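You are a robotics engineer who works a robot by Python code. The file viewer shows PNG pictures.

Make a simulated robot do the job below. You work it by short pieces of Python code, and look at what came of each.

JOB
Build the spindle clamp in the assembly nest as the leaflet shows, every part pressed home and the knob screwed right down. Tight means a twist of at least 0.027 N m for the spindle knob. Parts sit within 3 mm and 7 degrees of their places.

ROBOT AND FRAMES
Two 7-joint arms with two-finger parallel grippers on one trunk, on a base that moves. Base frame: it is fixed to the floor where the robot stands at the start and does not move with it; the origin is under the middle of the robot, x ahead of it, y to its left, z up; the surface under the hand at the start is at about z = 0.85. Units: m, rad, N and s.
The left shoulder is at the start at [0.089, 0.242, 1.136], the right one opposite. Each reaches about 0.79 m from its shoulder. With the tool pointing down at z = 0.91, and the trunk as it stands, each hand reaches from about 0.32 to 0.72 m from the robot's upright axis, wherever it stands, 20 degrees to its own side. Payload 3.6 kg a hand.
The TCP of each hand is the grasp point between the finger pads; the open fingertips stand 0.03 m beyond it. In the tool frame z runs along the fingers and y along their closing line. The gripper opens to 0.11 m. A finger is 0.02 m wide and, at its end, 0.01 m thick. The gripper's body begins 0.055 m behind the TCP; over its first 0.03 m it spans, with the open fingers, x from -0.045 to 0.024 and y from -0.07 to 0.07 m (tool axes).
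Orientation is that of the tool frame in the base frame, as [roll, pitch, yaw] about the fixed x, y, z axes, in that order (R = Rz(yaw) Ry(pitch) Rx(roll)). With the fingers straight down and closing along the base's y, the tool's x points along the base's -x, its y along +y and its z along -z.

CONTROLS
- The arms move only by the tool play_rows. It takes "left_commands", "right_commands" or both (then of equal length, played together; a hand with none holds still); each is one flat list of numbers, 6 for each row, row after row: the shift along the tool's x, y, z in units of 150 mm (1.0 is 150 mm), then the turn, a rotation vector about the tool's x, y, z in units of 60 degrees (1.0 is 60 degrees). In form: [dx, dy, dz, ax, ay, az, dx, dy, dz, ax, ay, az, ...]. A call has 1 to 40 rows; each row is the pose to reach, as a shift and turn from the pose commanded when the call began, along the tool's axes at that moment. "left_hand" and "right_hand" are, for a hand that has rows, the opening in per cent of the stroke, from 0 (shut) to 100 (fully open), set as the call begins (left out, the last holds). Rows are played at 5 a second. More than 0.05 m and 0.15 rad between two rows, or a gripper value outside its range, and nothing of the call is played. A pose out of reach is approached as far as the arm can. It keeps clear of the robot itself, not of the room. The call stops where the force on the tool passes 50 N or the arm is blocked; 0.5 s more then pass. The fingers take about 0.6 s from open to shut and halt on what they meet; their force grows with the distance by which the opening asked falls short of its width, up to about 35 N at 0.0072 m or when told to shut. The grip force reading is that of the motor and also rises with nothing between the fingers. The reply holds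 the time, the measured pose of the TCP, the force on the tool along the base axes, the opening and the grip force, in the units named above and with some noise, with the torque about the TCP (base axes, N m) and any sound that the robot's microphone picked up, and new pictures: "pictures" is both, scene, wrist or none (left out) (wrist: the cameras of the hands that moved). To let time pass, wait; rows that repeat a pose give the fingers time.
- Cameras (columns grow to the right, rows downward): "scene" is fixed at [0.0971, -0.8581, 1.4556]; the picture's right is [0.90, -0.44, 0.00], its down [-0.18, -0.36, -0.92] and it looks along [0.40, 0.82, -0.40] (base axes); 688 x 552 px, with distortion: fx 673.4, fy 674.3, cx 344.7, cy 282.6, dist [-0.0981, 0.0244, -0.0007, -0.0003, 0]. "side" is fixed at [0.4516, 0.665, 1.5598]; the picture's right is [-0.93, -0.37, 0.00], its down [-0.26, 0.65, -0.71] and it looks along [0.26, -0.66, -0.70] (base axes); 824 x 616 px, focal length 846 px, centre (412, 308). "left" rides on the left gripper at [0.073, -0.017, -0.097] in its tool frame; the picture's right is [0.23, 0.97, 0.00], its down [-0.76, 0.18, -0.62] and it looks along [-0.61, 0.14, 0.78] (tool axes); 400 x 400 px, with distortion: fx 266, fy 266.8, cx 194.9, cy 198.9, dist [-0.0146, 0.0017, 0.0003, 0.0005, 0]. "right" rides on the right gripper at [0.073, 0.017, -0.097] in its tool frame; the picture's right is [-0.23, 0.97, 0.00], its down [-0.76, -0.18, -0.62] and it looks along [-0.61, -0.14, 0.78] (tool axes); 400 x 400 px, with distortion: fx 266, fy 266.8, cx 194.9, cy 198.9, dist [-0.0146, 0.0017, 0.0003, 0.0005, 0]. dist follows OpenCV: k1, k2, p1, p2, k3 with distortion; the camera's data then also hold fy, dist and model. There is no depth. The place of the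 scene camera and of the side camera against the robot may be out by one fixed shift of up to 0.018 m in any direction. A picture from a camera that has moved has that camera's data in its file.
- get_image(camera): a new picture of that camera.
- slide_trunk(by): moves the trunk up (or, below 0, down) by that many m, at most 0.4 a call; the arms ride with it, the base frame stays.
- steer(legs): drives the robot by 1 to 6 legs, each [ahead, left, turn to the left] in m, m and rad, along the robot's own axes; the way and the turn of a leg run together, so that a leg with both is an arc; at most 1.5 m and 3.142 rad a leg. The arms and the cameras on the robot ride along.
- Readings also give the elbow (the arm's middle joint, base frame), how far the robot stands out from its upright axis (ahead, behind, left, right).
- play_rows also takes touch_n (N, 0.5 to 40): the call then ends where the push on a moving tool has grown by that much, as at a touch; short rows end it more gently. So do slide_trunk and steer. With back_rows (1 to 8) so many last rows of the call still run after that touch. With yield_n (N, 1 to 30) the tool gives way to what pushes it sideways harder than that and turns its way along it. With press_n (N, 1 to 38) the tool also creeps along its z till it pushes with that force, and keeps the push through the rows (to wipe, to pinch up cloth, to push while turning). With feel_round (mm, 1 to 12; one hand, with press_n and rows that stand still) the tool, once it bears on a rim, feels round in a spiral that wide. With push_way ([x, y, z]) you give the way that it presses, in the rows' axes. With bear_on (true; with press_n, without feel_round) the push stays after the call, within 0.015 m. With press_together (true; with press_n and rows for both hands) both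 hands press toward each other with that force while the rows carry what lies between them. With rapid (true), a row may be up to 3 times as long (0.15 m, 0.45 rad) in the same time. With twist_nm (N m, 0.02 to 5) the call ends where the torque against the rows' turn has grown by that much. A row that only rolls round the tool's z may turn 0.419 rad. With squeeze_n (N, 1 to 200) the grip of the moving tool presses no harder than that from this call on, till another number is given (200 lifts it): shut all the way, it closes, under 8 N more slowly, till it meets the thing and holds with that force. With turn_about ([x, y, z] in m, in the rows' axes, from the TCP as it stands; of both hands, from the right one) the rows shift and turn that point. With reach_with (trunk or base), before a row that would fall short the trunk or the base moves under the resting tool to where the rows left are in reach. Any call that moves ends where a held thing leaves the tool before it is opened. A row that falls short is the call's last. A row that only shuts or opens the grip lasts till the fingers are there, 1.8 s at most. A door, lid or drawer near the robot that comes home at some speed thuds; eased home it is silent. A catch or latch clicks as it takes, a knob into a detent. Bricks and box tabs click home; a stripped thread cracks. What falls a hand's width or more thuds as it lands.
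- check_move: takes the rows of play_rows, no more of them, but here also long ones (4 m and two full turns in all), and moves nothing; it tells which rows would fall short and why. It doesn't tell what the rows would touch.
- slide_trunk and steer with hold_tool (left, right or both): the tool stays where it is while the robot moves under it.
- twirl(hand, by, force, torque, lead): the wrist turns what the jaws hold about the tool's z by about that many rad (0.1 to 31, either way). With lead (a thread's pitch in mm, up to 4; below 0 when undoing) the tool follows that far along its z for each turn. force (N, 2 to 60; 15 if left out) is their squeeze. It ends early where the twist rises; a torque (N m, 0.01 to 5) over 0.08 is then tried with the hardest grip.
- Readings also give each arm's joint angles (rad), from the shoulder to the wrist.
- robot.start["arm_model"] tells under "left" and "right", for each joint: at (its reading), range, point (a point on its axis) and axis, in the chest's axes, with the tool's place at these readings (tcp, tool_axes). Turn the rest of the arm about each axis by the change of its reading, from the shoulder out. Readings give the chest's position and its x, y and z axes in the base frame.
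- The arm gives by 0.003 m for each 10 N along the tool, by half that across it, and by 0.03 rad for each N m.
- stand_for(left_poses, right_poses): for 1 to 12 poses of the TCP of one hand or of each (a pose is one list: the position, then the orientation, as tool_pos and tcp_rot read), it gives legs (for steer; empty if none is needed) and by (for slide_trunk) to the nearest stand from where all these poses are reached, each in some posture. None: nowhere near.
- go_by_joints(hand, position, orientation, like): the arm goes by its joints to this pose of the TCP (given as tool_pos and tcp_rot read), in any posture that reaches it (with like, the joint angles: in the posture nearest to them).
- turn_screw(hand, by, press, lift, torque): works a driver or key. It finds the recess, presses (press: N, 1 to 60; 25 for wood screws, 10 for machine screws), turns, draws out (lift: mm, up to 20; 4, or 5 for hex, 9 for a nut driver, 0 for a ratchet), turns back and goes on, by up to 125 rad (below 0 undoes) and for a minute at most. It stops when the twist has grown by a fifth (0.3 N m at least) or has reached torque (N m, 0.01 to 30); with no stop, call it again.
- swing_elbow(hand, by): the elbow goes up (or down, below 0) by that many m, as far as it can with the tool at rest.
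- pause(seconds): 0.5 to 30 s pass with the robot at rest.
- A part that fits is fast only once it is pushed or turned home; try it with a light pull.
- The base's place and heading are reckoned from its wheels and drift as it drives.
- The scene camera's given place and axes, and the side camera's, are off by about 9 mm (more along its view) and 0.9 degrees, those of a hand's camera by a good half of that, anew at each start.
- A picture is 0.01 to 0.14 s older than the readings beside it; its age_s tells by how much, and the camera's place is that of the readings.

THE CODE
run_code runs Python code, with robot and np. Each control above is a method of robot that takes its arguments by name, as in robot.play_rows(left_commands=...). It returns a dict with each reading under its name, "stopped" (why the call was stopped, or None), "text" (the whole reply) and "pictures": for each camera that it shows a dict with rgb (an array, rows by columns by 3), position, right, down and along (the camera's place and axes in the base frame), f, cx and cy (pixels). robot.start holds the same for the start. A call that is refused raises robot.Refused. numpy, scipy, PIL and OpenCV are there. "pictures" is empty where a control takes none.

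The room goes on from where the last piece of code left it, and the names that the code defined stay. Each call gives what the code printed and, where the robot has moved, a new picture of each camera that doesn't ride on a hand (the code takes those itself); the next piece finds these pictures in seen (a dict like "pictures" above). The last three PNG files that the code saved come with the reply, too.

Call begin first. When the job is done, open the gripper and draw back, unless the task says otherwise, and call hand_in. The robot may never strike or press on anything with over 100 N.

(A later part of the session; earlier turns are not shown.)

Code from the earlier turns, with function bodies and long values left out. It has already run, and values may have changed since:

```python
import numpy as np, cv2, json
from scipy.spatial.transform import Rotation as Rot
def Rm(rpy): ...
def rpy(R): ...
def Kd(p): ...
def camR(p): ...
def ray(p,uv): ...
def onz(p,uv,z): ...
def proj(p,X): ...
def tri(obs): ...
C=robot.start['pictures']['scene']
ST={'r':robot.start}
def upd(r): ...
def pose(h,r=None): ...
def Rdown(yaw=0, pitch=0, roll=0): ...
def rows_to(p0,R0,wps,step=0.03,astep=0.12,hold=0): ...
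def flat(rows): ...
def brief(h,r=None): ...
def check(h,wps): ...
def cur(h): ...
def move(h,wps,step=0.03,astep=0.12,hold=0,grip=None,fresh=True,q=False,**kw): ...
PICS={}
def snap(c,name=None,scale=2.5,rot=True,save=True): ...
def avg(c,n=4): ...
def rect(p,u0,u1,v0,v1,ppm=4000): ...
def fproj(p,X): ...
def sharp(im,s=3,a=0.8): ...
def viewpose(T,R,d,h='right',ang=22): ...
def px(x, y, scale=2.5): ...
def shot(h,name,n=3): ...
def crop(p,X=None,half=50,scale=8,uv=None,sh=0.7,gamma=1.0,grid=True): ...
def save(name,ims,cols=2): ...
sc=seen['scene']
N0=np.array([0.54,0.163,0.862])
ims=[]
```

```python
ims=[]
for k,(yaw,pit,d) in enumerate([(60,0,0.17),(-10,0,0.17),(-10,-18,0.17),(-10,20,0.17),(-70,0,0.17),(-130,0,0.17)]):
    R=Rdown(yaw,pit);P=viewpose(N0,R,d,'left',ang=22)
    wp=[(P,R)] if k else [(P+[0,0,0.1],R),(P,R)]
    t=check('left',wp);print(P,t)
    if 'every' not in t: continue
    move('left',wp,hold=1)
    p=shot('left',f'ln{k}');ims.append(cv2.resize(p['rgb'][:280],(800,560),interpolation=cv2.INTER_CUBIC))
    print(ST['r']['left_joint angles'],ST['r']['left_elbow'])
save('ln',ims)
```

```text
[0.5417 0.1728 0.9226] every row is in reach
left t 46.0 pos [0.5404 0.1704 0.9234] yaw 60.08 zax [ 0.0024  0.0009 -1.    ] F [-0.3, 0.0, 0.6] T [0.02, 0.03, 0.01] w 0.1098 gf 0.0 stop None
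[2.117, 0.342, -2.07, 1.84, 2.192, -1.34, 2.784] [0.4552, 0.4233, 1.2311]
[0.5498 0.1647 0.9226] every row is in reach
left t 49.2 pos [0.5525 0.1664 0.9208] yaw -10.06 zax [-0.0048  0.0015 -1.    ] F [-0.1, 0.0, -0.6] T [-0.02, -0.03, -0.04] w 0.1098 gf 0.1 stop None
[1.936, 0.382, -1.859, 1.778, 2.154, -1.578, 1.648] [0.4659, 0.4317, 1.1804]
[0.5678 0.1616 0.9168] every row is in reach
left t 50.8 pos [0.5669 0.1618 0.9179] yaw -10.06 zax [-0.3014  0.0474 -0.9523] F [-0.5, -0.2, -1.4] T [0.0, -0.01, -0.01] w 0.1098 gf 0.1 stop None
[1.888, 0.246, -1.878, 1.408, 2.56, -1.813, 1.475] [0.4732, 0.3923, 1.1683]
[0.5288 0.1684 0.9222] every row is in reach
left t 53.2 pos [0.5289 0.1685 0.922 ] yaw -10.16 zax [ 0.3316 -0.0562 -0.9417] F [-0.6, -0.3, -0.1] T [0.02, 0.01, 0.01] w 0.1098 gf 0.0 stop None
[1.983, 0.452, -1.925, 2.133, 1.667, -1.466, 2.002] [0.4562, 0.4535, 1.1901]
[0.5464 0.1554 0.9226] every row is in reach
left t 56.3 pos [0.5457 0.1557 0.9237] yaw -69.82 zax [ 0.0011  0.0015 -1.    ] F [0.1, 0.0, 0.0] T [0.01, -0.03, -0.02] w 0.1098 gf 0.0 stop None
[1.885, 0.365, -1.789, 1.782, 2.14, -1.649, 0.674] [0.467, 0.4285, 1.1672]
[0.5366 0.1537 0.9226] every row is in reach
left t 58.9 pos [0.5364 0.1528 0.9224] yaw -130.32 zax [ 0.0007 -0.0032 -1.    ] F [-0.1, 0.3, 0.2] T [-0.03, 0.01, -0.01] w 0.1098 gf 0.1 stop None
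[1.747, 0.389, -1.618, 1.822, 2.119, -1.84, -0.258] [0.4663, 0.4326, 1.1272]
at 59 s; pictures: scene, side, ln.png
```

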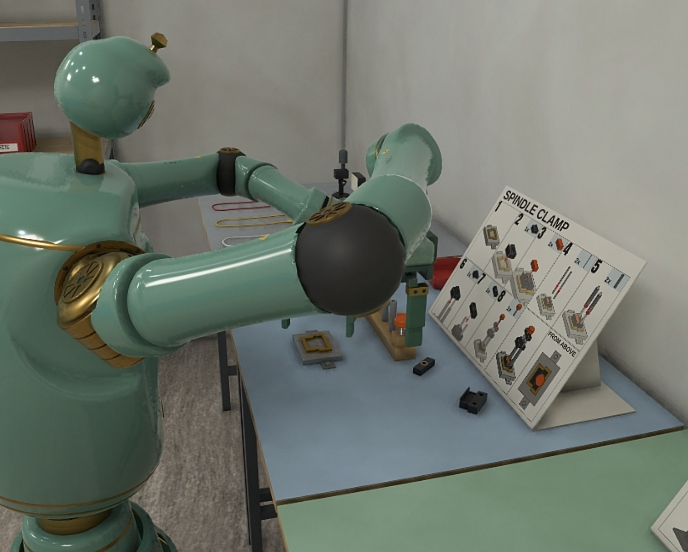

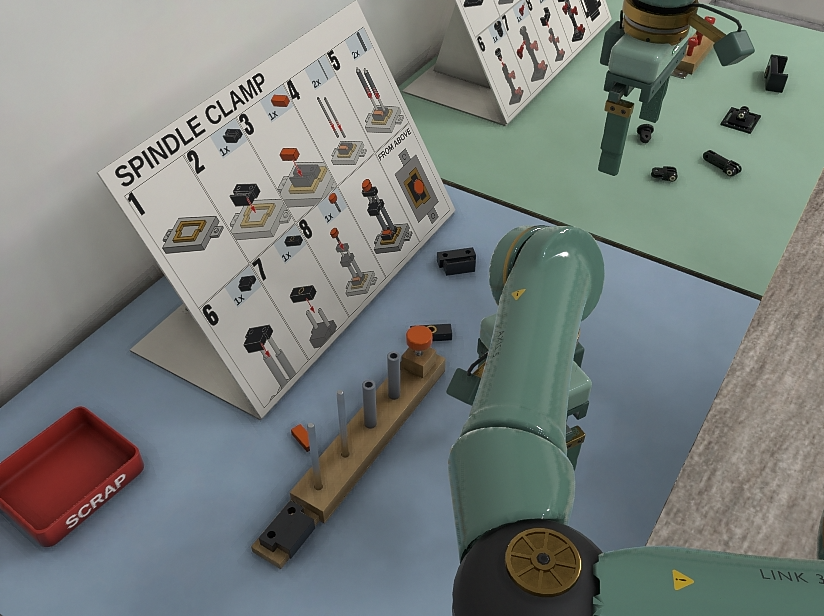

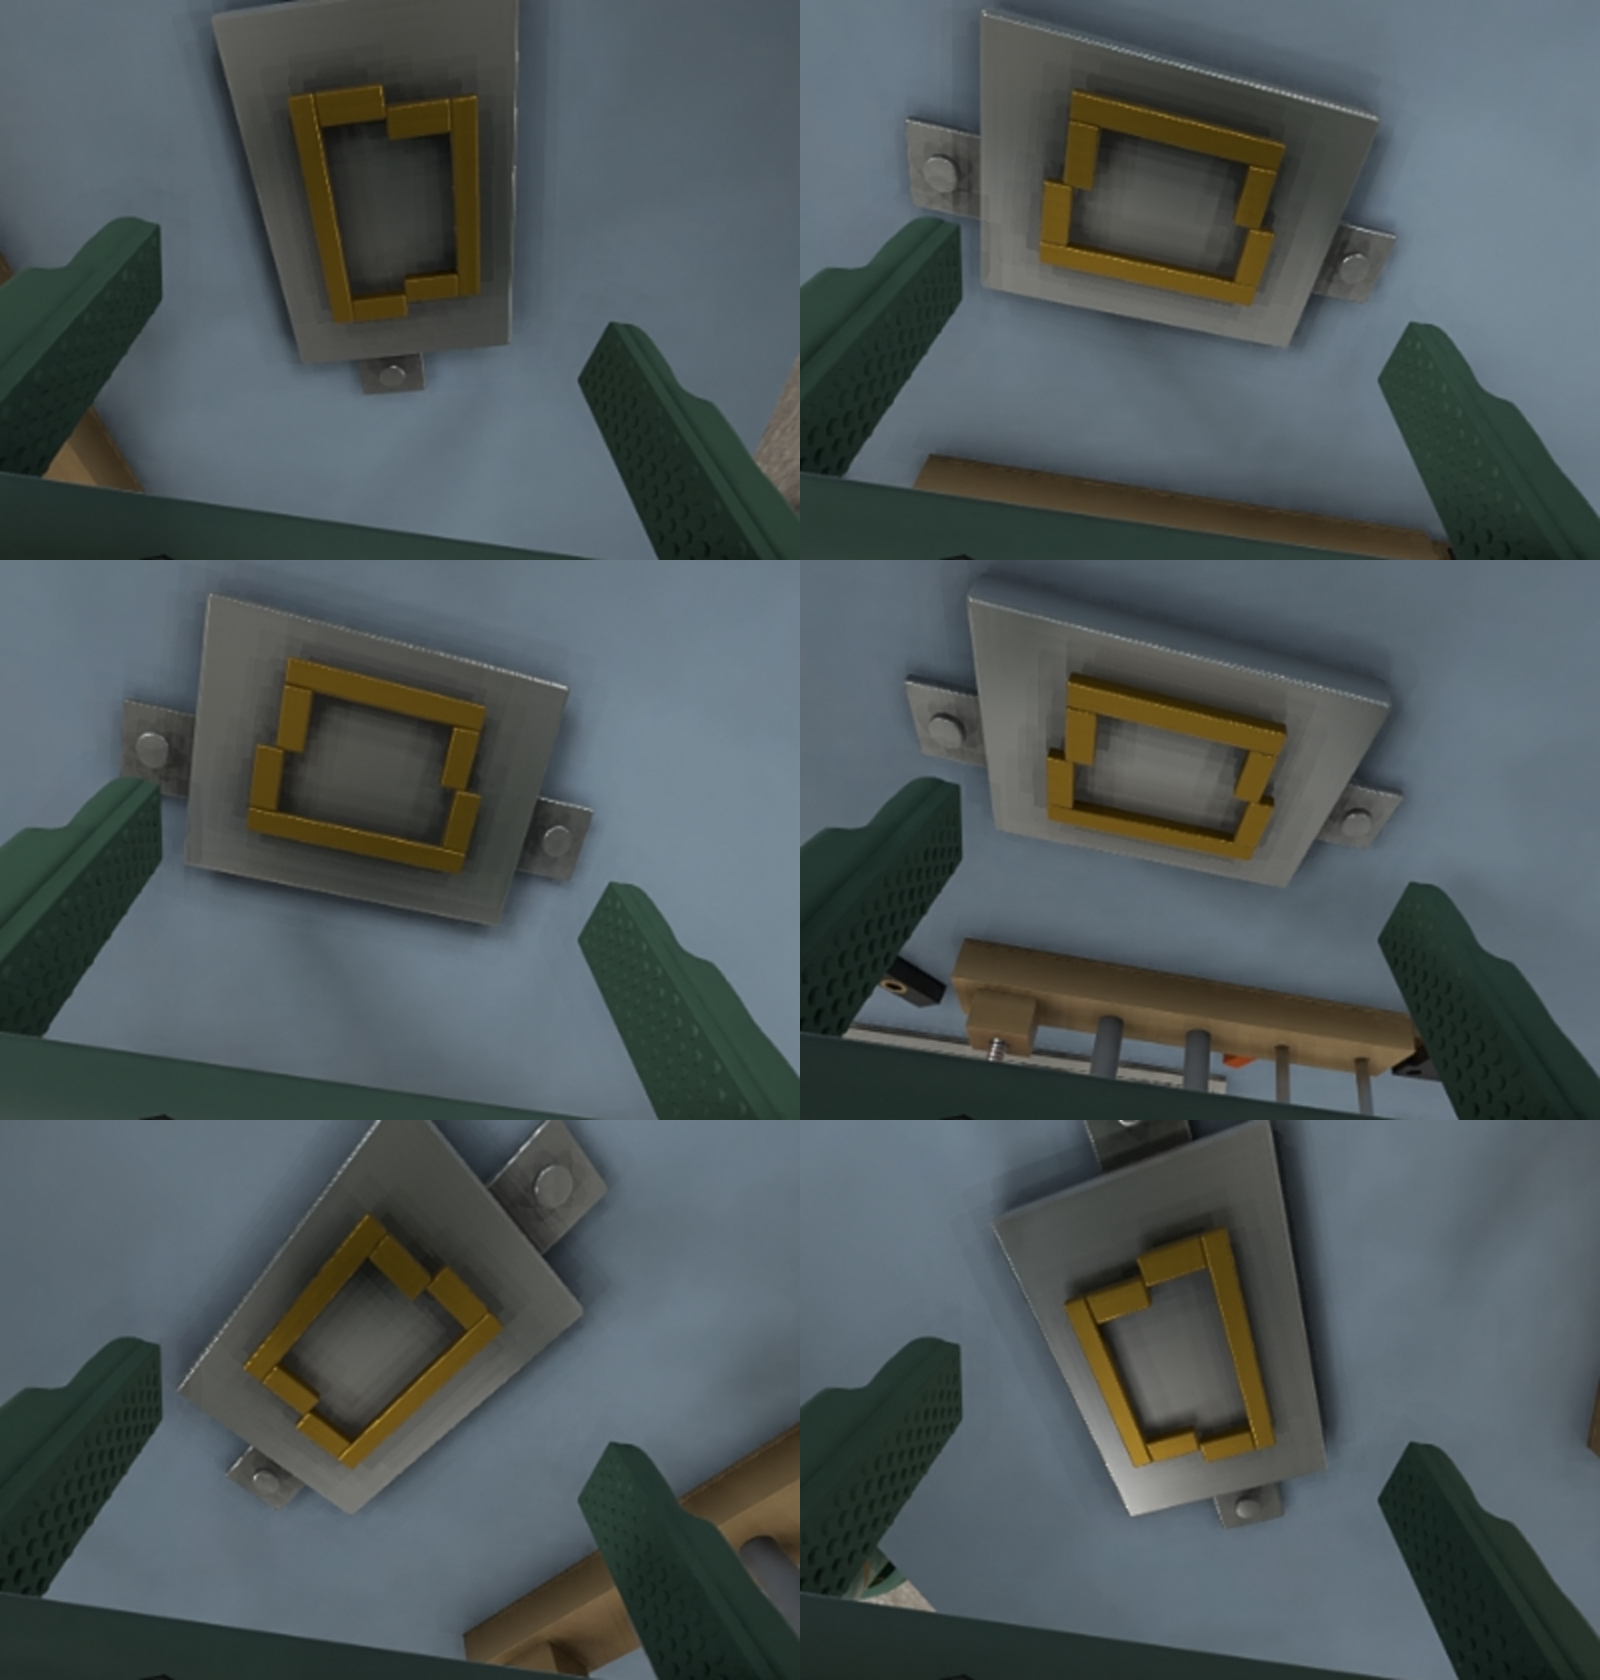

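```python
from scipy.optimize import least_squares
OBS={
'rn3':dict(NR=(1001,703),NL=(1351,682),FL=(1328,903),FR=(1052,917),R=(998,833),L=(1372,816)),
'rn2':dict(NL=(407,603),FL=(573,785),FR=(366,971),NR=(208,861),L=(541,678),R=(288,943)),
'rn1':dict(NL=(1038,153),FL=(1293,87),FR=(1322,381),NR=(1140,416),L=(1169,59),R=(1247,414)),
'rn0':dict(FL=(293,108),FR=(612,212),NR=(514,390),NL=(258,326),L=(237,194)),
'rn4':dict(NR=(205,1297),NL=(521,1216),FL=(552,1455),FR=(270,1508),R=(213,1431),L=(577,1353)),
'rn5':dict(NR=(983,1322),NL=(1343,1231),FL=(1340,1418),FR=(1081,1472),R=(1013,1417),L=(1378,1336)),
'ln0':dict(FR=(214,17),FL=(303,364),NL=(511,344),L=(392,376)),
'ln1':dict(NR=(982,11),NL=(1377,118),FL=(1287,347),FR=(982,286),R=(940,174),L=(1354,268)),
'ln2':dict(NR=(210,595),NL=(567,688),FL=(497,925),FR=(186,862),R=(152,748),L=(556,841)),
'ln3':dict(NR=(969,598),NL=(1390,705),FL=(1285,887),FR=(997,829),R=(945,730),L=(1356,823)),
'ln4':dict(FL=(583,1311),FR=(352,1514),NR=(178,1389),L=(553,1186),R=(266,1481)),
'ln5':dict(NL=(993,1225),FR=(1326,1468),NR=(1131,1515),R=(1248,1509))}
OBS={k:{n:np.array([(u%800+0.5)/2-0.5,(v%560+0.5)/2-0.5]) for n,(u,v) in d.items()} for k,d in OBS.items()}
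# nominal mount from the pictures' own data
NOM={}
for h in('left','right'):
    ts=[];Rs=[]
    for k in OBS:
        if k[0]!=h[0]: continue
        p=PICS[k];P,R=p['tool'];ts.append(R.T@(p['position']-P));Rs.append(R.T@camR(p).T)
    NOM[h]=(np.mean(ts,0),Rot.from_matrix(Rs).mean().as_matrix());print(h,NOM[h][0],np.std(ts,0))
CAL={'left':np.zeros(7),'right':np.zeros(7)}
def fix(p,cal=None):
    h=p['hand'];c=CAL[h] if cal is None else cal
    # tool pose from the camera's given pose (more digits than the tool reading)
    t,Rc=NOM[h];Rt=camR(p).T@Rc.T;Pt=np.array(p['position'])-Rt@t
    P2,R2=p['tool'];Pt=(Pt+P2)/2
    Rn=Rt@Rc@Rot.from_rotvec(c[3:6]).as_matrix()
    q=dict(p);q['position']=Pt+Rt@(t+c[:3]);q['right'],q['down'],q['along']=Rn.T
    q['f']=p['f']*(1+c[6]);q['fy']=p['fy']*(1+c[6]);q['toolf']=(Pt,Rt);return q
names=['NR','NL','FL','FR','R','L']
for h in('left','right'):
  for wf in (1e4,0):
    ks=[k for k in OBS if k[0]==h[0]]
    X0=np.array([tri([(PICS[k],OBS[k][n]) for k in ks if n in OBS[k]])[0] for n in names])
    def res(x):
        X=x[7:].reshape(-1,3);o=[]
        for k in ks:
            q=fix(PICS[k],x[:7])
            ns=list(OBS[k]);o+=list((fproj(q,X[[names.index(n) for n in ns]])-np.array([OBS[k][n] for n in ns])).ravel())
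        return np.r_[o,x[6]*wf]
    s=least_squares(res,np.r_[np.zeros(7),X0.ravel()],x_scale=0.01)
    print(h,'rms0',np.std(res(np.r_[np.zeros(7),X0.ravel()])),'rms',np.std(s.fun),'cal',s.x[:3]*1000,np.degrees(s.x[3:6]),s.x[6]);print(s.x[7:].reshape(-1,3))
    if wf: CAL[h]=s.x[:7].copy()
```

```text
left [ 0.0737 -0.0177 -0.096 ] [0.0011 0.0009 0.0006]
right [ 0.0726  0.0165 -0.0966] [0.0007 0.0005 0.0007]
left rms0 3.0129125125469796 rms 0.6037360678821203 cal [  2.1681   4.0513 -20.4341] [-0.069  -2.0104  2.6828] -1.1426660392409676e-06
[[0.4819 0.1099 0.8597]
 [0.5086 0.2229 0.861 ]
 [0.5905 0.2046 0.8602]
 [0.5633 0.09   0.859 ]
 [0.5254 0.0834 0.8533]
 [0.5601 0.2272 0.8537]]
left rms0 3.0129125125469796 rms 0.5568268144398055 cal [ -0.9863   4.3073 -14.8092] [-0.2202 -1.9022  2.6016] -0.029108984196845707
[[0.4828 0.1108 0.8604]
 [0.5087 0.2222 0.8612]
 [0.5902 0.2045 0.8598]
 [0.5631 0.0908 0.8592]
 [0.5255 0.084  0.8533]
 [0.5596 0.2267 0.8538]]
right rms0 2.9063588994640908 rms 0.6022508544737772 cal [ 38.1367   4.819  -83.6368] [ 0.9973 -0.2507  0.2104] 4.594361225619913e-07
[[0.4692 0.0914 0.86  ]
 [0.4953 0.2362 0.8607]
 [0.6004 0.2175 0.8593]
 [0.5742 0.0717 0.8591]
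 [0.5261 0.0604 0.8519]
 [0.5597 0.2442 0.8521]]
right rms0 2.9063588994640908 rms 0.5928234449207065 cal [ 39.3001   4.9615 -84.2987] [ 1.0508 -0.1949  0.1909] 0.017681886592406007
[[0.4701 0.0921 0.8598]
 [0.4956 0.2355 0.8605]
 [0.5999 0.2169 0.8591]
 [0.5738 0.073  0.8593]
 [0.5264 0.0619 0.8522]
 [0.5595 0.2434 0.8521]]
at 59 s; pictures: none, as the robot has not moved
```

```python
def views(h,pre,lst):
    ims=[]
    for k,(yaw,pit,off) in enumerate(lst):
        R=Rdown(yaw,pit);P=N0+Rot.from_euler('z',yaw,degrees=True).apply(off)
        t=check(h,[(P,R)])
        if 'every' not in t: print(k,t);continue
        move(h,(P,R),hold=1,q=True)
        p=shot(h,f'{pre}{k}');ims.append(cv2.resize(p['rgb'][:280],(400,280),interpolation=cv2.INTER_CUBIC))
    return ims
lst=[(-100,0,(0,0,0.17)),(-100,0,(-0.08,0.0,0.12)),(-100,0,(0.02,0.025,0.11)),(-10,0,(0,0,0.17)),(-10,0,(-0.08,0.0,0.12)),(-10,0,(0.02,0.04,0.12)),(-10,0,(0.02,-0.04,0.12)),(-10,0,(-0.01,0,0.045))]
ims=views('left','lt',lst)
move('left',[((0.53,0.2,1.06),Rdown(-10)),((0.5,0.46,1.1),Rdown(-10))])
move('right',((0.53,0.1,1.06),Rdown(-50)))
ims+=views('right','rt',lst)
move('right',((0.53,0.1,1.03),Rdown(-10)))
save('tr',ims,4)
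```

```text
left t 79.7 pos [0.4978 0.4581 1.0976] yaw -10.00 zax [ 0.004  -0.0001 -1.    ] F [-0.1, -0.2, -0.1] T [-0.02, -0.04, -0.01] w 0.1098 gf 0.0 stop None
right t 82.0 pos [0.5294 0.1014 1.0569] yaw -50.28 zax [-0.008  -0.0054 -1.    ] F [0.1, -0.6, -0.2] T [0.0, 0.01, 0.04] w 0.1102 gf 0.1 stop None
right t 100.7 pos [0.5286 0.1012 1.0325] yaw -10.35 zax [ 0.0001  0.0006 -1.    ] F [-0.2, 0.1, 0.2] T [0.01, 0.0, 0.03] w 0.1102 gf 0.0 stop None
at 101 s; pictures: scene, side, tr.png
```

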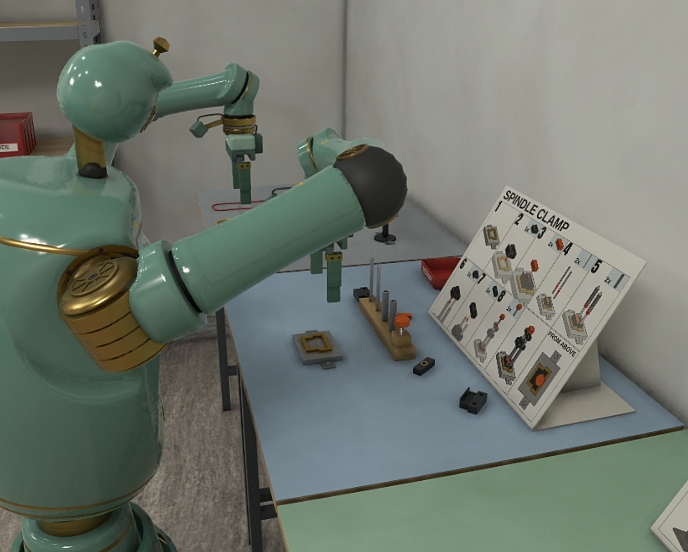

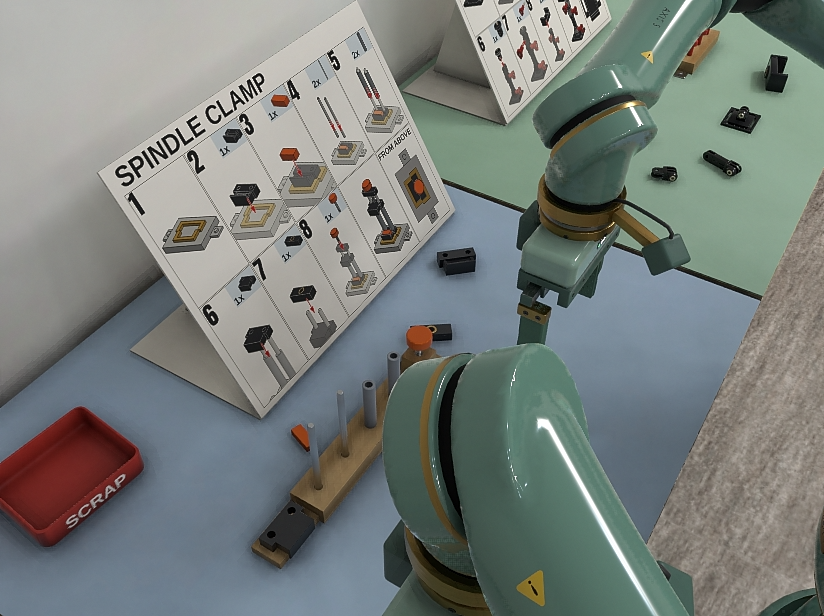

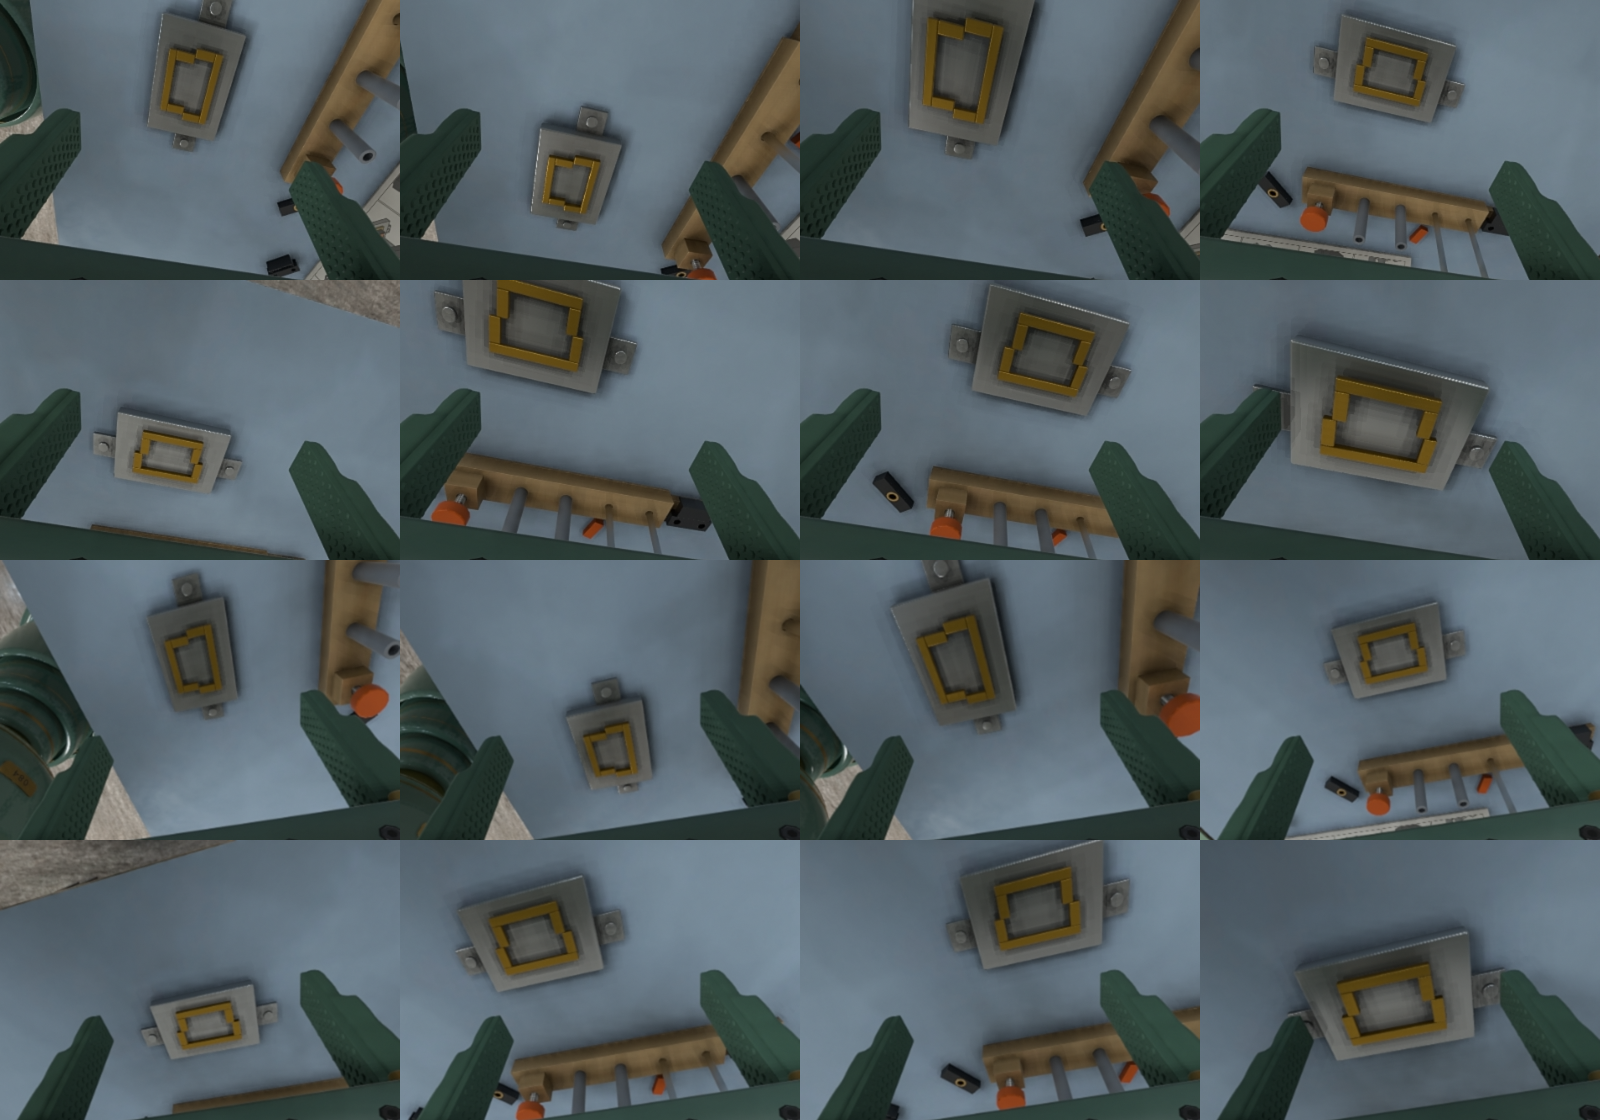

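```python
O2={'lt0':dict(NL=(163,13),FL=(246,35),FR=(214,141),NR=(148,127),L=(216,8),R=(184,144)),
'lt1':dict(NL=(540,127),FL=(622,142),FR=(600,224),NR=(531,213),L=(592,121)),
'lt3':dict(NR=(1342,15),NL=(1456,46),FL=(1433,123),FR=(1334,103),R=(1323,63),L=(1451,94)),
'lt4':dict(NR=(119,411),NL=(231,432),FL=(212,492),FR=(115,477),R=(103,446),L=(229,469)),
'lt6':dict(NR=(989,285),NL=(1129,324),FL=(1089,416),FR=(972,390),R=(962,345),L=(1114,382)),
'lt7':dict(NR=(1291,340),NL=(1488,388),FL=(1444,490),FR=(1290,462)),
'rt0':dict(NL=(148,616),FL=(224,598),FR=(238,703),NR=(174,713),L=(186,589),R=(211,712)),
'rt1':dict(NL=(567,715),FL=(642,699),FR=(654,780),NR=(592,790),L=(606,691)),
'rt3':dict(NR=(1332,628),NL=(1438,603),FL=(1446,682),FR=(1354,699),R=(1333,673),L=(1455,644)),
'rt4':dict(NR=(151,1004),NL=(254,985),FL=(258,1046),FR=(168,1061)),
'rt5':dict(NR=(459,909),NL=(583,876),FL=(603,968),FR=(498,992)),
'rt7':dict(NR=(1296,969),NL=(1467,932),FL=(1472,1036),FR=(1338,1060))}
for k,d in O2.items(): OBS[k]={n:np.array([u%400-0.3,v%280-0.3]) for n,(u,v) in d.items()}
SRC={'m':'cam'}
def fix(p,cal=None):
    h=p['hand'];c=CAL[h] if cal is None else cal
    t,Rc=NOM[h]
    if SRC['m']=='cam': Rt=camR(p).T@Rc.T;Pt=np.array(p['position'])-Rt@t
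    else: Pt,Rt=p['tool']
    Rn=Rt@Rc@Rot.from_rotvec(c[3:6]).as_matrix()
    q=dict(p);q['position']=Pt+Rt@(t+c[:3]);q['right'],q['down'],q['along']=Rn.T
    q['f']=p['f']*(1+c[6]);q['fy']=p['fy']*(1+c[6]);q['toolf']=(Pt,Rt);return q
for h in('left','right'):
  for m,wf in (('cam',0),('cam',1e4),('tool',0),('tool',1e4)):
    SRC['m']=m
    ks=[k for k in OBS if k[0]==h[0]]
    X0=np.array([tri([(PICS[k],OBS[k][n]) for k in ks if n in OBS[k]])[0] for n in names])
    def res(x):
        X=x[7:].reshape(-1,3);o=[]
        for k in ks:
            q=fix(PICS[k],x[:7])
            ns=list(OBS[k]);o+=list((fproj(q,X[[names.index(n) for n in ns]])-np.array([OBS[k][n] for n in ns])).ravel())
        return np.r_[o,x[6]*wf]
    s=least_squares(res,np.r_[np.zeros(7),X0.ravel()],x_scale=0.01)
    X=s.x[7:].reshape(-1,3)
    print(h,m,'rms %.2f'%np.std(s.fun),'cal',s.x[:3]*1000,np.degrees(s.x[3:6]),'%.4f'%s.x[6],'centre',X[:4].mean(0),'size',np.linalg.norm(X[0]-X[1]).round(4),np.linalg.norm(X[2]-X[1]).round(4),'yaw',np.degrees(np.arctan2(*( (X[2]+X[3]-X[0]-X[1])[1::-1]))).round(2))
    if wf: CAL[h]=s.x[:7].copy()
for k in PICS:
    if 'hand' in PICS[k]:
        p=PICS[k];P,R=p['tool'];t,Rc=NOM[p['hand']];Rt=camR(p).T@Rc.T
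        print(k,((p['position']-Rt@t-P)*1000).round(1),(Rot.from_matrix(Rt@R.T).as_rotvec()*1000).round(1))
```

```text
left cam rms 1.04 cal [-7.0866  1.9398  5.078 ] [-0.3257  0.0783 -0.1027] -0.0055 centre [0.5364 0.1578 0.8603] size 0.0999 0.0723 yaw -9.74
left cam rms 1.04 cal [-6.8397  1.9245  4.3187] [-0.2329  0.0655 -0.0984] -0.0000 centre [0.5364 0.1577 0.8603] size 0.1 0.0723 yaw -9.73
left tool rms 0.98 cal [-6.7594  2.4539  4.0853] [-0.371  -0.0527 -0.0319] 0.0021 centre [0.5375 0.1576 0.8602] size 0.1004 0.0722 yaw -9.53
left tool rms 0.98 cal [-6.8575  2.4598  4.3811] [-0.4068 -0.0477 -0.0336] 0.0000 centre [0.5375 0.1577 0.8602] size 0.1003 0.0722 yaw -9.53
right cam rms 1.09 cal [  9.6265  -1.8819 -10.291 ] [0.6652 0.2186 0.864 ] 0.0331 centre [0.5367 0.1573 0.8613] size 0.0994 0.0723 yaw -10.99
right cam rms 1.15 cal [ 7.7015 -2.2016 -5.2126] [0.1679 0.1744 0.8689] 0.0000 centre [0.5366 0.1572 0.8616] size 0.0991 0.0721 yaw -11.1
right tool rms 1.16 cal [ 9.085  -2.3174 -6.7691] [0.5776 0.5404 0.3019] 0.0279 centre [0.5372 0.1572 0.8594] size 0.0991 0.072 yaw -10.41
right tool rms 1.20 cal [ 7.4596 -2.5673 -2.4842] [0.1556 0.5033 0.3029] 0.0000 centre [0.5371 0.1571 0.8596] size 0.0989 0.0718 yaw -10.5
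rb0 [-0.2  0.1 -0.4] [ 2.2 -2.8  0.3]
rb1 [-1.1  0.2  0.4] [-0.4  0.1 -0.6]
rb2 [ 1.3 -0.5 -0.6] [-0.6 -0.5 -0.3]
rn0 [-0.4  0.5 -0.3] [-0.2 -0.3 -0. ]
rn1 [0.1 0.6 0.3] [-1.1 -0.4  0.8]
rn2 [ 0.7 -0.8  0.6] [-0.8 -1.3 -1.1]
rn3 [ 0.3  0.9 -1.4] [-0.5  1.9  0.4]
rn4 [-0.9  0.4  0.7] [-0.4  0.   0.7]
rn5 [-0.  -0.4  0.5] [ 0.3  0.3 -0.6]
ln0 [-1.1  0.1  1.1] [ 0.4 -0.4 -0.5]
ln1 [-1.5  1.   0.3] [-0.7 -0.1  0.7]
ln2 [-0.6  0.6 -0.5] [0.9 0.8 0.6]
ln3 [ 0.   0.3 -0.7] [-0.6  0.9  0.8]
ln4 [-0.6 -1.9  0.2] [ 1.6 -0.7 -0.3]
ln5 [-1.8 -0.2 -0.2] [-1.3  1.7 -1.7]
lt0 [-0.9 -1.  -0.3] [ 0.  -0.1  0.2]
lt1 [-0.4 -0.1 -0.4] [ 0.8 -2.3  0.5]
lt2 [ 0.8 -2.4  0.7] [-2.   1.7  2.2]
lt3 [-0.1 -0.5 -0. ] [-1.8 -1.2 -0.2]
lt4 [ 1.4 -0.3 -2. ] [-0.5 -0.6  0.7]
lt5 [-0.6  1.8  0. ] [ 0.5 -0.8 -0.7]
lt6 [-0.2  1.1  0.7] [ 0.2 -1.8 -1.5]
lt7 [ 0.   0.3 -0.1] [ 2.7 -0.7  0.5]
rt0 [ 0.4 -0.4 -0. ] [-0.9  1.8 -0.6]
rt1 [ 0.6 -0.   0.4] [-2.2  0.4 -0.1]
rt2 [ 1.  -0.  -1.7] [ 1.6 -1.3 -1.3]
rt3 [-1.   0.6  0.5] [ 0.6 -2.3 -1.6]
rt4 [ 0.1  1.4 -1.3] [-0.6  1.9 -2.3]
rt5 [-0.3 -0.4 -0.7] [-1.2  0.1  2.6]
rt6 [-0.  -0.9 -0.2] [-0.2  0.7  1.4]
rt7 [-0.7  1.3 -0.7] [ 1.8 -0.5  1. ]
at 101 s; pictures: none, as the robot has not moved
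```

```python
SRC['m']='tool'
def Rz(a): return Rot.from_euler('z',a,degrees=True).as_matrix()
def ortho(p,c,yaw=-10,half=0.04,ppm=8000,gamma=1.0,sh=0.6,tick=0.01,fixed=False,marks=(),label=''):
    # top view of the plane z=c[2]; up = yawed +x, left = yawed +y
    q=p if (fixed or 'hand' not in p) else fix(p)
    n=int(2*half*ppm);g=(np.arange(n)+0.5)/ppm-half
    b,a=np.meshgrid(-g,-g)
    X=np.array(c)+np.stack([a,b,0*a],-1).reshape(-1,3)@Rz(yaw).T
    m=fproj(q,X).reshape(n,n,2).astype(np.float32)
    im=cv2.remap(q['rgb'],m[...,0],m[...,1],cv2.INTER_CUBIC)
    im=sharp(im,ppm*0.0007,sh);im=(255*(im/255.)**gamma).astype(np.uint8).copy()
    k=int(half/tick)
    for i in range(-k,k+1):
        for j in range(-k,k+1):
            x=int(round((half-j*tick)*ppm-0.5));y=int(round((half-i*tick)*ppm-0.5))
            cv2.drawMarker(im,(x,y),(0,255,255) if (i or j) else (255,0,0),cv2.MARKER_CROSS,7,1)
    for mk in marks:
        if len(mk)==3: cv2.circle(im,(int(round(((half-mk[1])*ppm-0.5)*16)),int(round(((half-mk[0])*ppm-0.5)*16))),int(mk[2]*ppm*16),(255,0,255),1,cv2.LINE_AA,4)
        else:
            pts=np.array([[((half-b_)*ppm-0.5)*16,((half-a_)*ppm-0.5)*16] for a_,b_ in mk]).round().astype(np.int32)
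            cv2.polylines(im,[pts],True,(255,0,255),1,cv2.LINE_AA,4)
    cv2.putText(im,label,(4,14),0,0.5,(255,255,0),1)
    return im
save('o',[ortho(PICS[k],(0.5373,0.1574,0.863),half=0.04,ppm=6500,label=k) for k in ['ln1','ln2','ln5','rn3','rn4','rn0']],3)
```

```text
at 101 s; pictures: o.png
```

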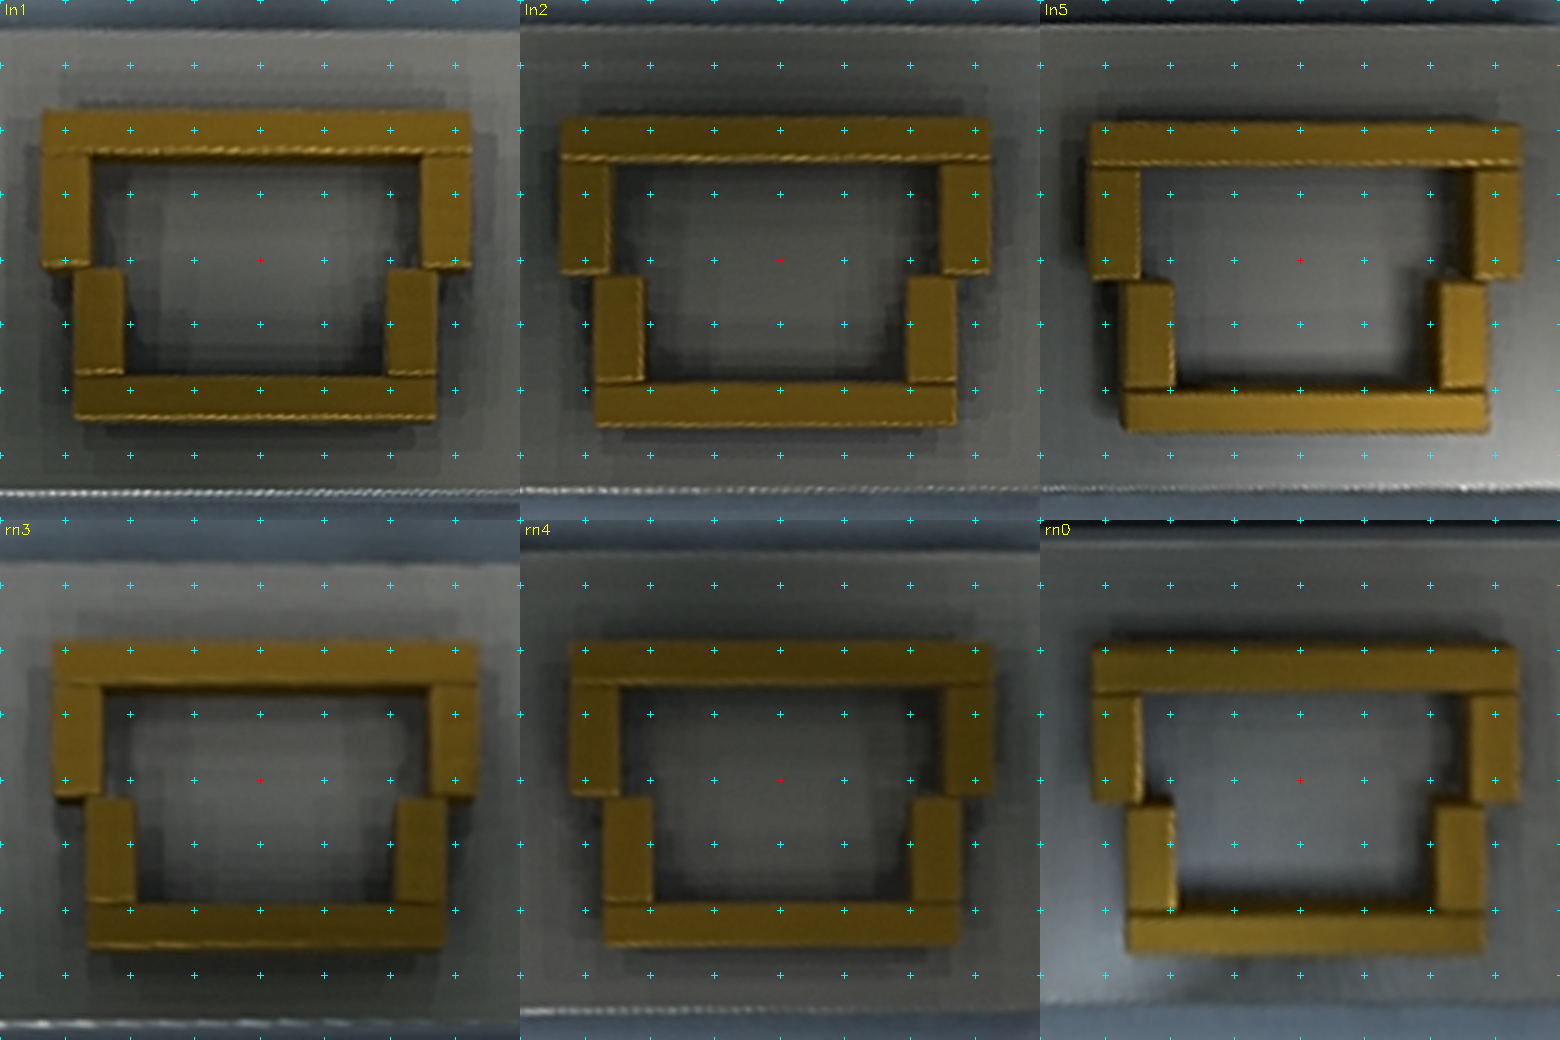

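```python
f=lambda u,v:((u+0.5)/1.75-0.5,(v+0.5)/1.75-0.5)
H1,e=tri([(fix(PICS['rb0']),f(483,320)),(fix(PICS['rb1']),f(520,149)),(fix(PICS['rb2']),f(356,34))]);print(H1,e)
H2,e=tri([(fix(PICS['rb0']),f(533,351)),(fix(PICS['rb1']),f(617,102))]);print(H2,e)
d=H2-H1;print(np.linalg.norm(d),np.degrees(np.arctan2(d[1],d[0]))-90)
yb=np.degrees(np.arctan2(d[1],d[0]))-90
save('o',[ortho(PICS[k],(H1+H2)/2,yaw=yb,half=0.04,ppm=8000,label=k,gamma=0.55) for k in ['rb0','rb1']],3)
```

```text
[ 0.6866 -0.126   0.863 ] [array([ 0.4, -0.4]), array([ 0.4, -0. ]), array([0.6, 0.7])]
[ 0.712  -0.1092  0.8629] [array([ 0.3, -0.5]), array([0.3, 0.8])]
0.03049728941547017 -56.47691902979299
at 101 s; pictures: o.png
```

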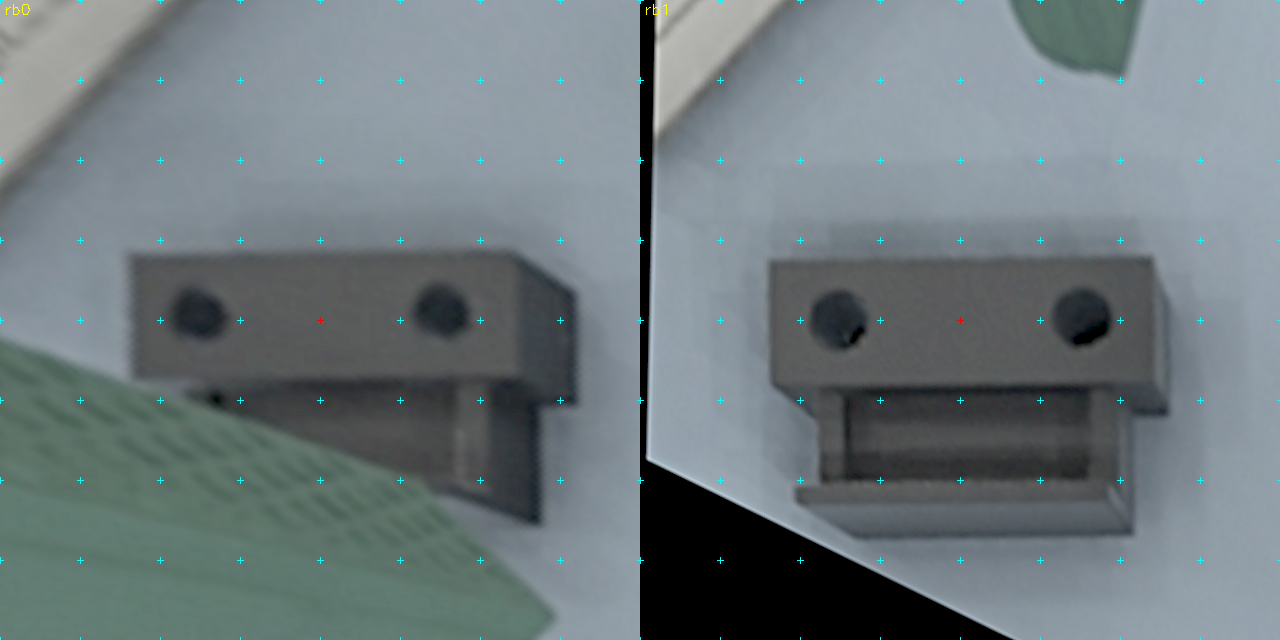

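```python
def perr(h,P,R):
    p,Rc=pose(h);return np.array(P)-p,Rot.from_matrix(R@Rc.T).as_rotvec()
def goto(h,P,R,tol=0.0004,atol=0.004,n=3,q=False,step=0.03,**kw):
    P=np.array(P,float)
    r=move(h,(P,R),hold=1,q=True,step=step,**kw)
    for i in range(n):
        if r['stopped']: break
        e,a=perr(h,P,R)
        if np.linalg.norm(e)<tol and np.linalg.norm(a)<atol: break
        if np.linalg.norm(e)>0.01: break
        kw.pop('grip',None)
        r=move(h,(P,R),hold=1,q=True,**kw)
    e,a=perr(h,P,R)
    if not q: brief(h);print('   err mm',(e*1000).round(2),'mrad',(a*1000).round(1))
    return r
def rel(h,d,step=0.03,hold=0,q=False,**kw):
    p,R=pose(h);return move(h,(p+np.array(d,float),R),step=step,hold=hold,q=q,**kw)
Rb=Rdown(-56.5)
move('right',((0.58,-0.06,0.98),Rb),grip=62)
goto('right',(0.58,-0.06,0.895),Rb)
r=rel('right',(0,0,-0.03),step=0.001,touch_n=3)
print(r['text'])
```

```text
right t 102.6 pos [ 0.5805 -0.0607  0.9778] yaw -56.35 zax [ 0.0071 -0.0025 -1.    ] F [-0.9, -0.1, -0.6] T [-0.02, -0.02, -0.03] w 0.0679 gf 0.1 stop None
right t 105.3 pos [ 0.5791 -0.059   0.8955] yaw -56.87 zax [ 0.0046 -0.0005 -1.    ] F [0.2, -0.2, 0.4] T [0.02, 0.06, 0.0] w 0.0679 gf 0.0 stop None
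   err mm [ 0.9 -1.  -0.5] mrad [0.5 4.6 6.5]
right t 109.5 pos [ 0.5812 -0.0601  0.8797] yaw -56.87 zax [ 0.0057 -0.0022 -1.    ] F [1.1, -0.4, -0.3] T [-0.01, -0.02, 0.01] w 0.0679 gf 0.0 stop stopped in row 18 (right hand): the force on the tool changed by as much as was asked; the commanded pose now lies on the row's line, as far along as the tool got
clock: 109.5
left_tool_pos: [0.4979, 0.457, 1.0981]
left_tcp_rot: [-3.14, 0.004, 2.965]
left_wrist_force: [0.0, -1.3, -1.0]
left_torque: [-0.01, -0.02, -0.02]
left_grip_width: 0.1098
left_gripper_force: 0.0
left_joint angles: [2.63, 1.201, -2.058, 1.963, 2.731, -2.19, 1.319]
left_elbow: [0.269, 0.6227, 1.2236]
right_tool_pos: [0.5812, -0.0601, 0.8797]
right_tcp_rot: [3.138, 0.005, 2.149]
right_wrist_force: [1.1, -0.4, -0.3]
right_torque: [-0.01, -0.02, 0.01]
right_grip_width: 0.0679
right_gripper_force: 0.0
right_joint angles: [1.93, 0.611, -1.967, 1.796, -1.943, 1.48, -1.424]
right_elbow: [0.441, -0.2999, 1.1608]
right joints allow a turn about the tool's z of: [4.887, -1.571]
trunk travel left (down, up): [-0.246, 0.517]
robot x, y, heading: [0.0787, 0.1021, 0.008]
stands out: [0.561, 0.328, 0.596, 0.471]
chest position: [0.1526, 0.1009, 1.1325]
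chest axes: [[0.9797, 0.0024, -0.2003], [-0.0025, 1.0, -0.0001], [0.2003, 0.0006, 0.9797]]
stopped in row 18 (right hand): the force on the tool changed by as much as was asked; the commanded pose now lies on the row's line, as far along as the tool got
at 109 s; pictures: scene, side
```

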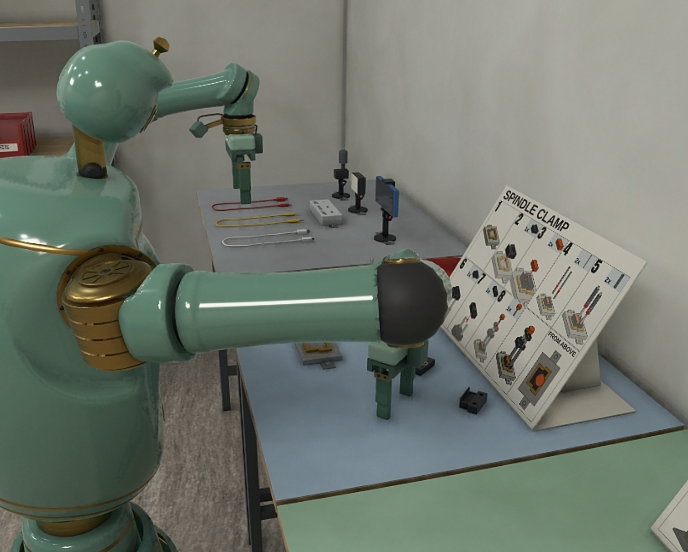

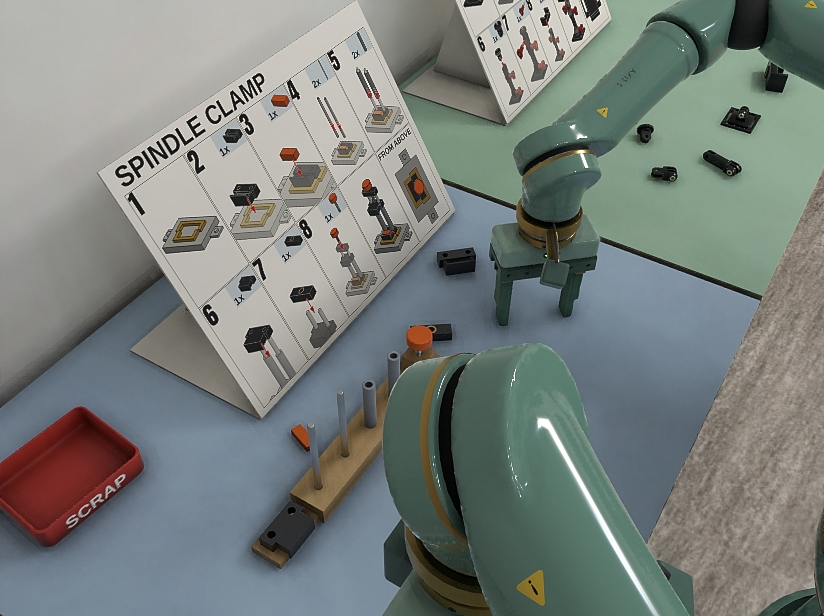

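```python
rel('right',(0,0,0.05),hold=1)
def step_tool(h,d,rv=(0,0,0),n=2,**kw):
    p,R=pose(h);row=np.r_[R.T@np.array(d,float)/0.15,R.T@np.array(rv,float)/(np.pi/3)]
    return upd(robot.play_rows(**{h+'_commands':flat([row]*n)},**kw))
p0,R0=pose('right');cum=np.zeros(3)
for d in [(0,0,0),(0,0,0)]+[(0.0005,0,0)]*4+[(-0.0005,0,0)]*6+[(0,0.0005,0)]*4+[(0,-0.0005,0)]*5:
    cum+=d;r=step_tool('right',d);p,R=pose('right')
    print((cum*1000).round(1),((p-p0)*1000).round(1),(Rot.from_matrix(R@R0.T).as_rotvec()*1000).round(0),r['clock'])
```

```text
right t 110.2 pos [ 0.5793 -0.0585  0.9315] yaw -56.87 zax [ 0.0066 -0.0017 -1.    ] F [-0.4, 0.0, -0.3] T [0.01, 0.01, -0.02] w 0.0679 gf 0.0 stop None
[0. 0. 0.] [ 0.1  0.  -0.4] [-1.  1. -0.] 110.7
[0. 0. 0.] [ 0.1  0.1 -0.4] [-1.  1. -0.] 111.2
[0.5 0.  0. ] [ 1.9 -1.7  0.1] [ 1.  2. -0.] 111.9
[1. 0. 0.] [ 1.9 -1.6  0.1] [-1.  1. -0.] 112.4
[1.5 0.  0. ] [ 1.1 -0.8 -0.1] [ 1.  2. -0.] 113.1
[2. 0. 0.] [ 1.9 -1.3 -1.4] [-1.  1. -0.] 113.6
[1.5 0.  0. ] [ 1.8 -1.3 -1.4] [-1.  1. -0.] 114.1
[1. 0. 0.] [ 1.2 -0.8 -0.5] [-1.  1. -0.] 114.6
[0.5 0.  0. ] [ 2.  -1.2 -0.6] [-1.  1. -0.] 115.2
[0. 0. 0.] [ 1.9 -1.2 -0.7] [-1.  1. -0.] 115.7
[-0.5  0.   0. ] [ 0.  -1.5 -1.7] [-1.  1. -0.] 116.3
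[-1.  0.  0.] [ 0.4 -1.8 -1.2] [-1.  1. -0.] 116.8
[-1.   0.5  0. ] [ 0.4 -1.8 -1.1] [-1.  1. -0.] 117.3
[-1.  1.  0.] [-1.2 -0.1 -0.5] [-1.  1. -0.] 117.8
[-1.   1.5  0. ] [-0.5  1.9 -1.8] [-1.  1. -0.] 118.5
[-1.  2.  0.] [-0.4  1.9 -1.7] [-1.  1. -0.] 119.0
[-1.   1.5  0. ] [ 0.6  1.6 -2. ] [-1.  1. -0.] 119.5
[-1.  1.  0.] [ 0.6  1.6 -2. ] [ 1.  2. -0.] 120.0
[-1.   0.5  0. ] [-0.9 -0.8 -0.8] [-1.  1. -0.] 120.7
[-1.  0.  0.] [-0.4 -0.7 -1.2] [-1.  1. -0.] 121.2
[-1.  -0.5  0. ] [-0.6 -1.3 -1.2] [ 1.  2. -0.] 121.7
at 122 s; pictures: scene, side
```

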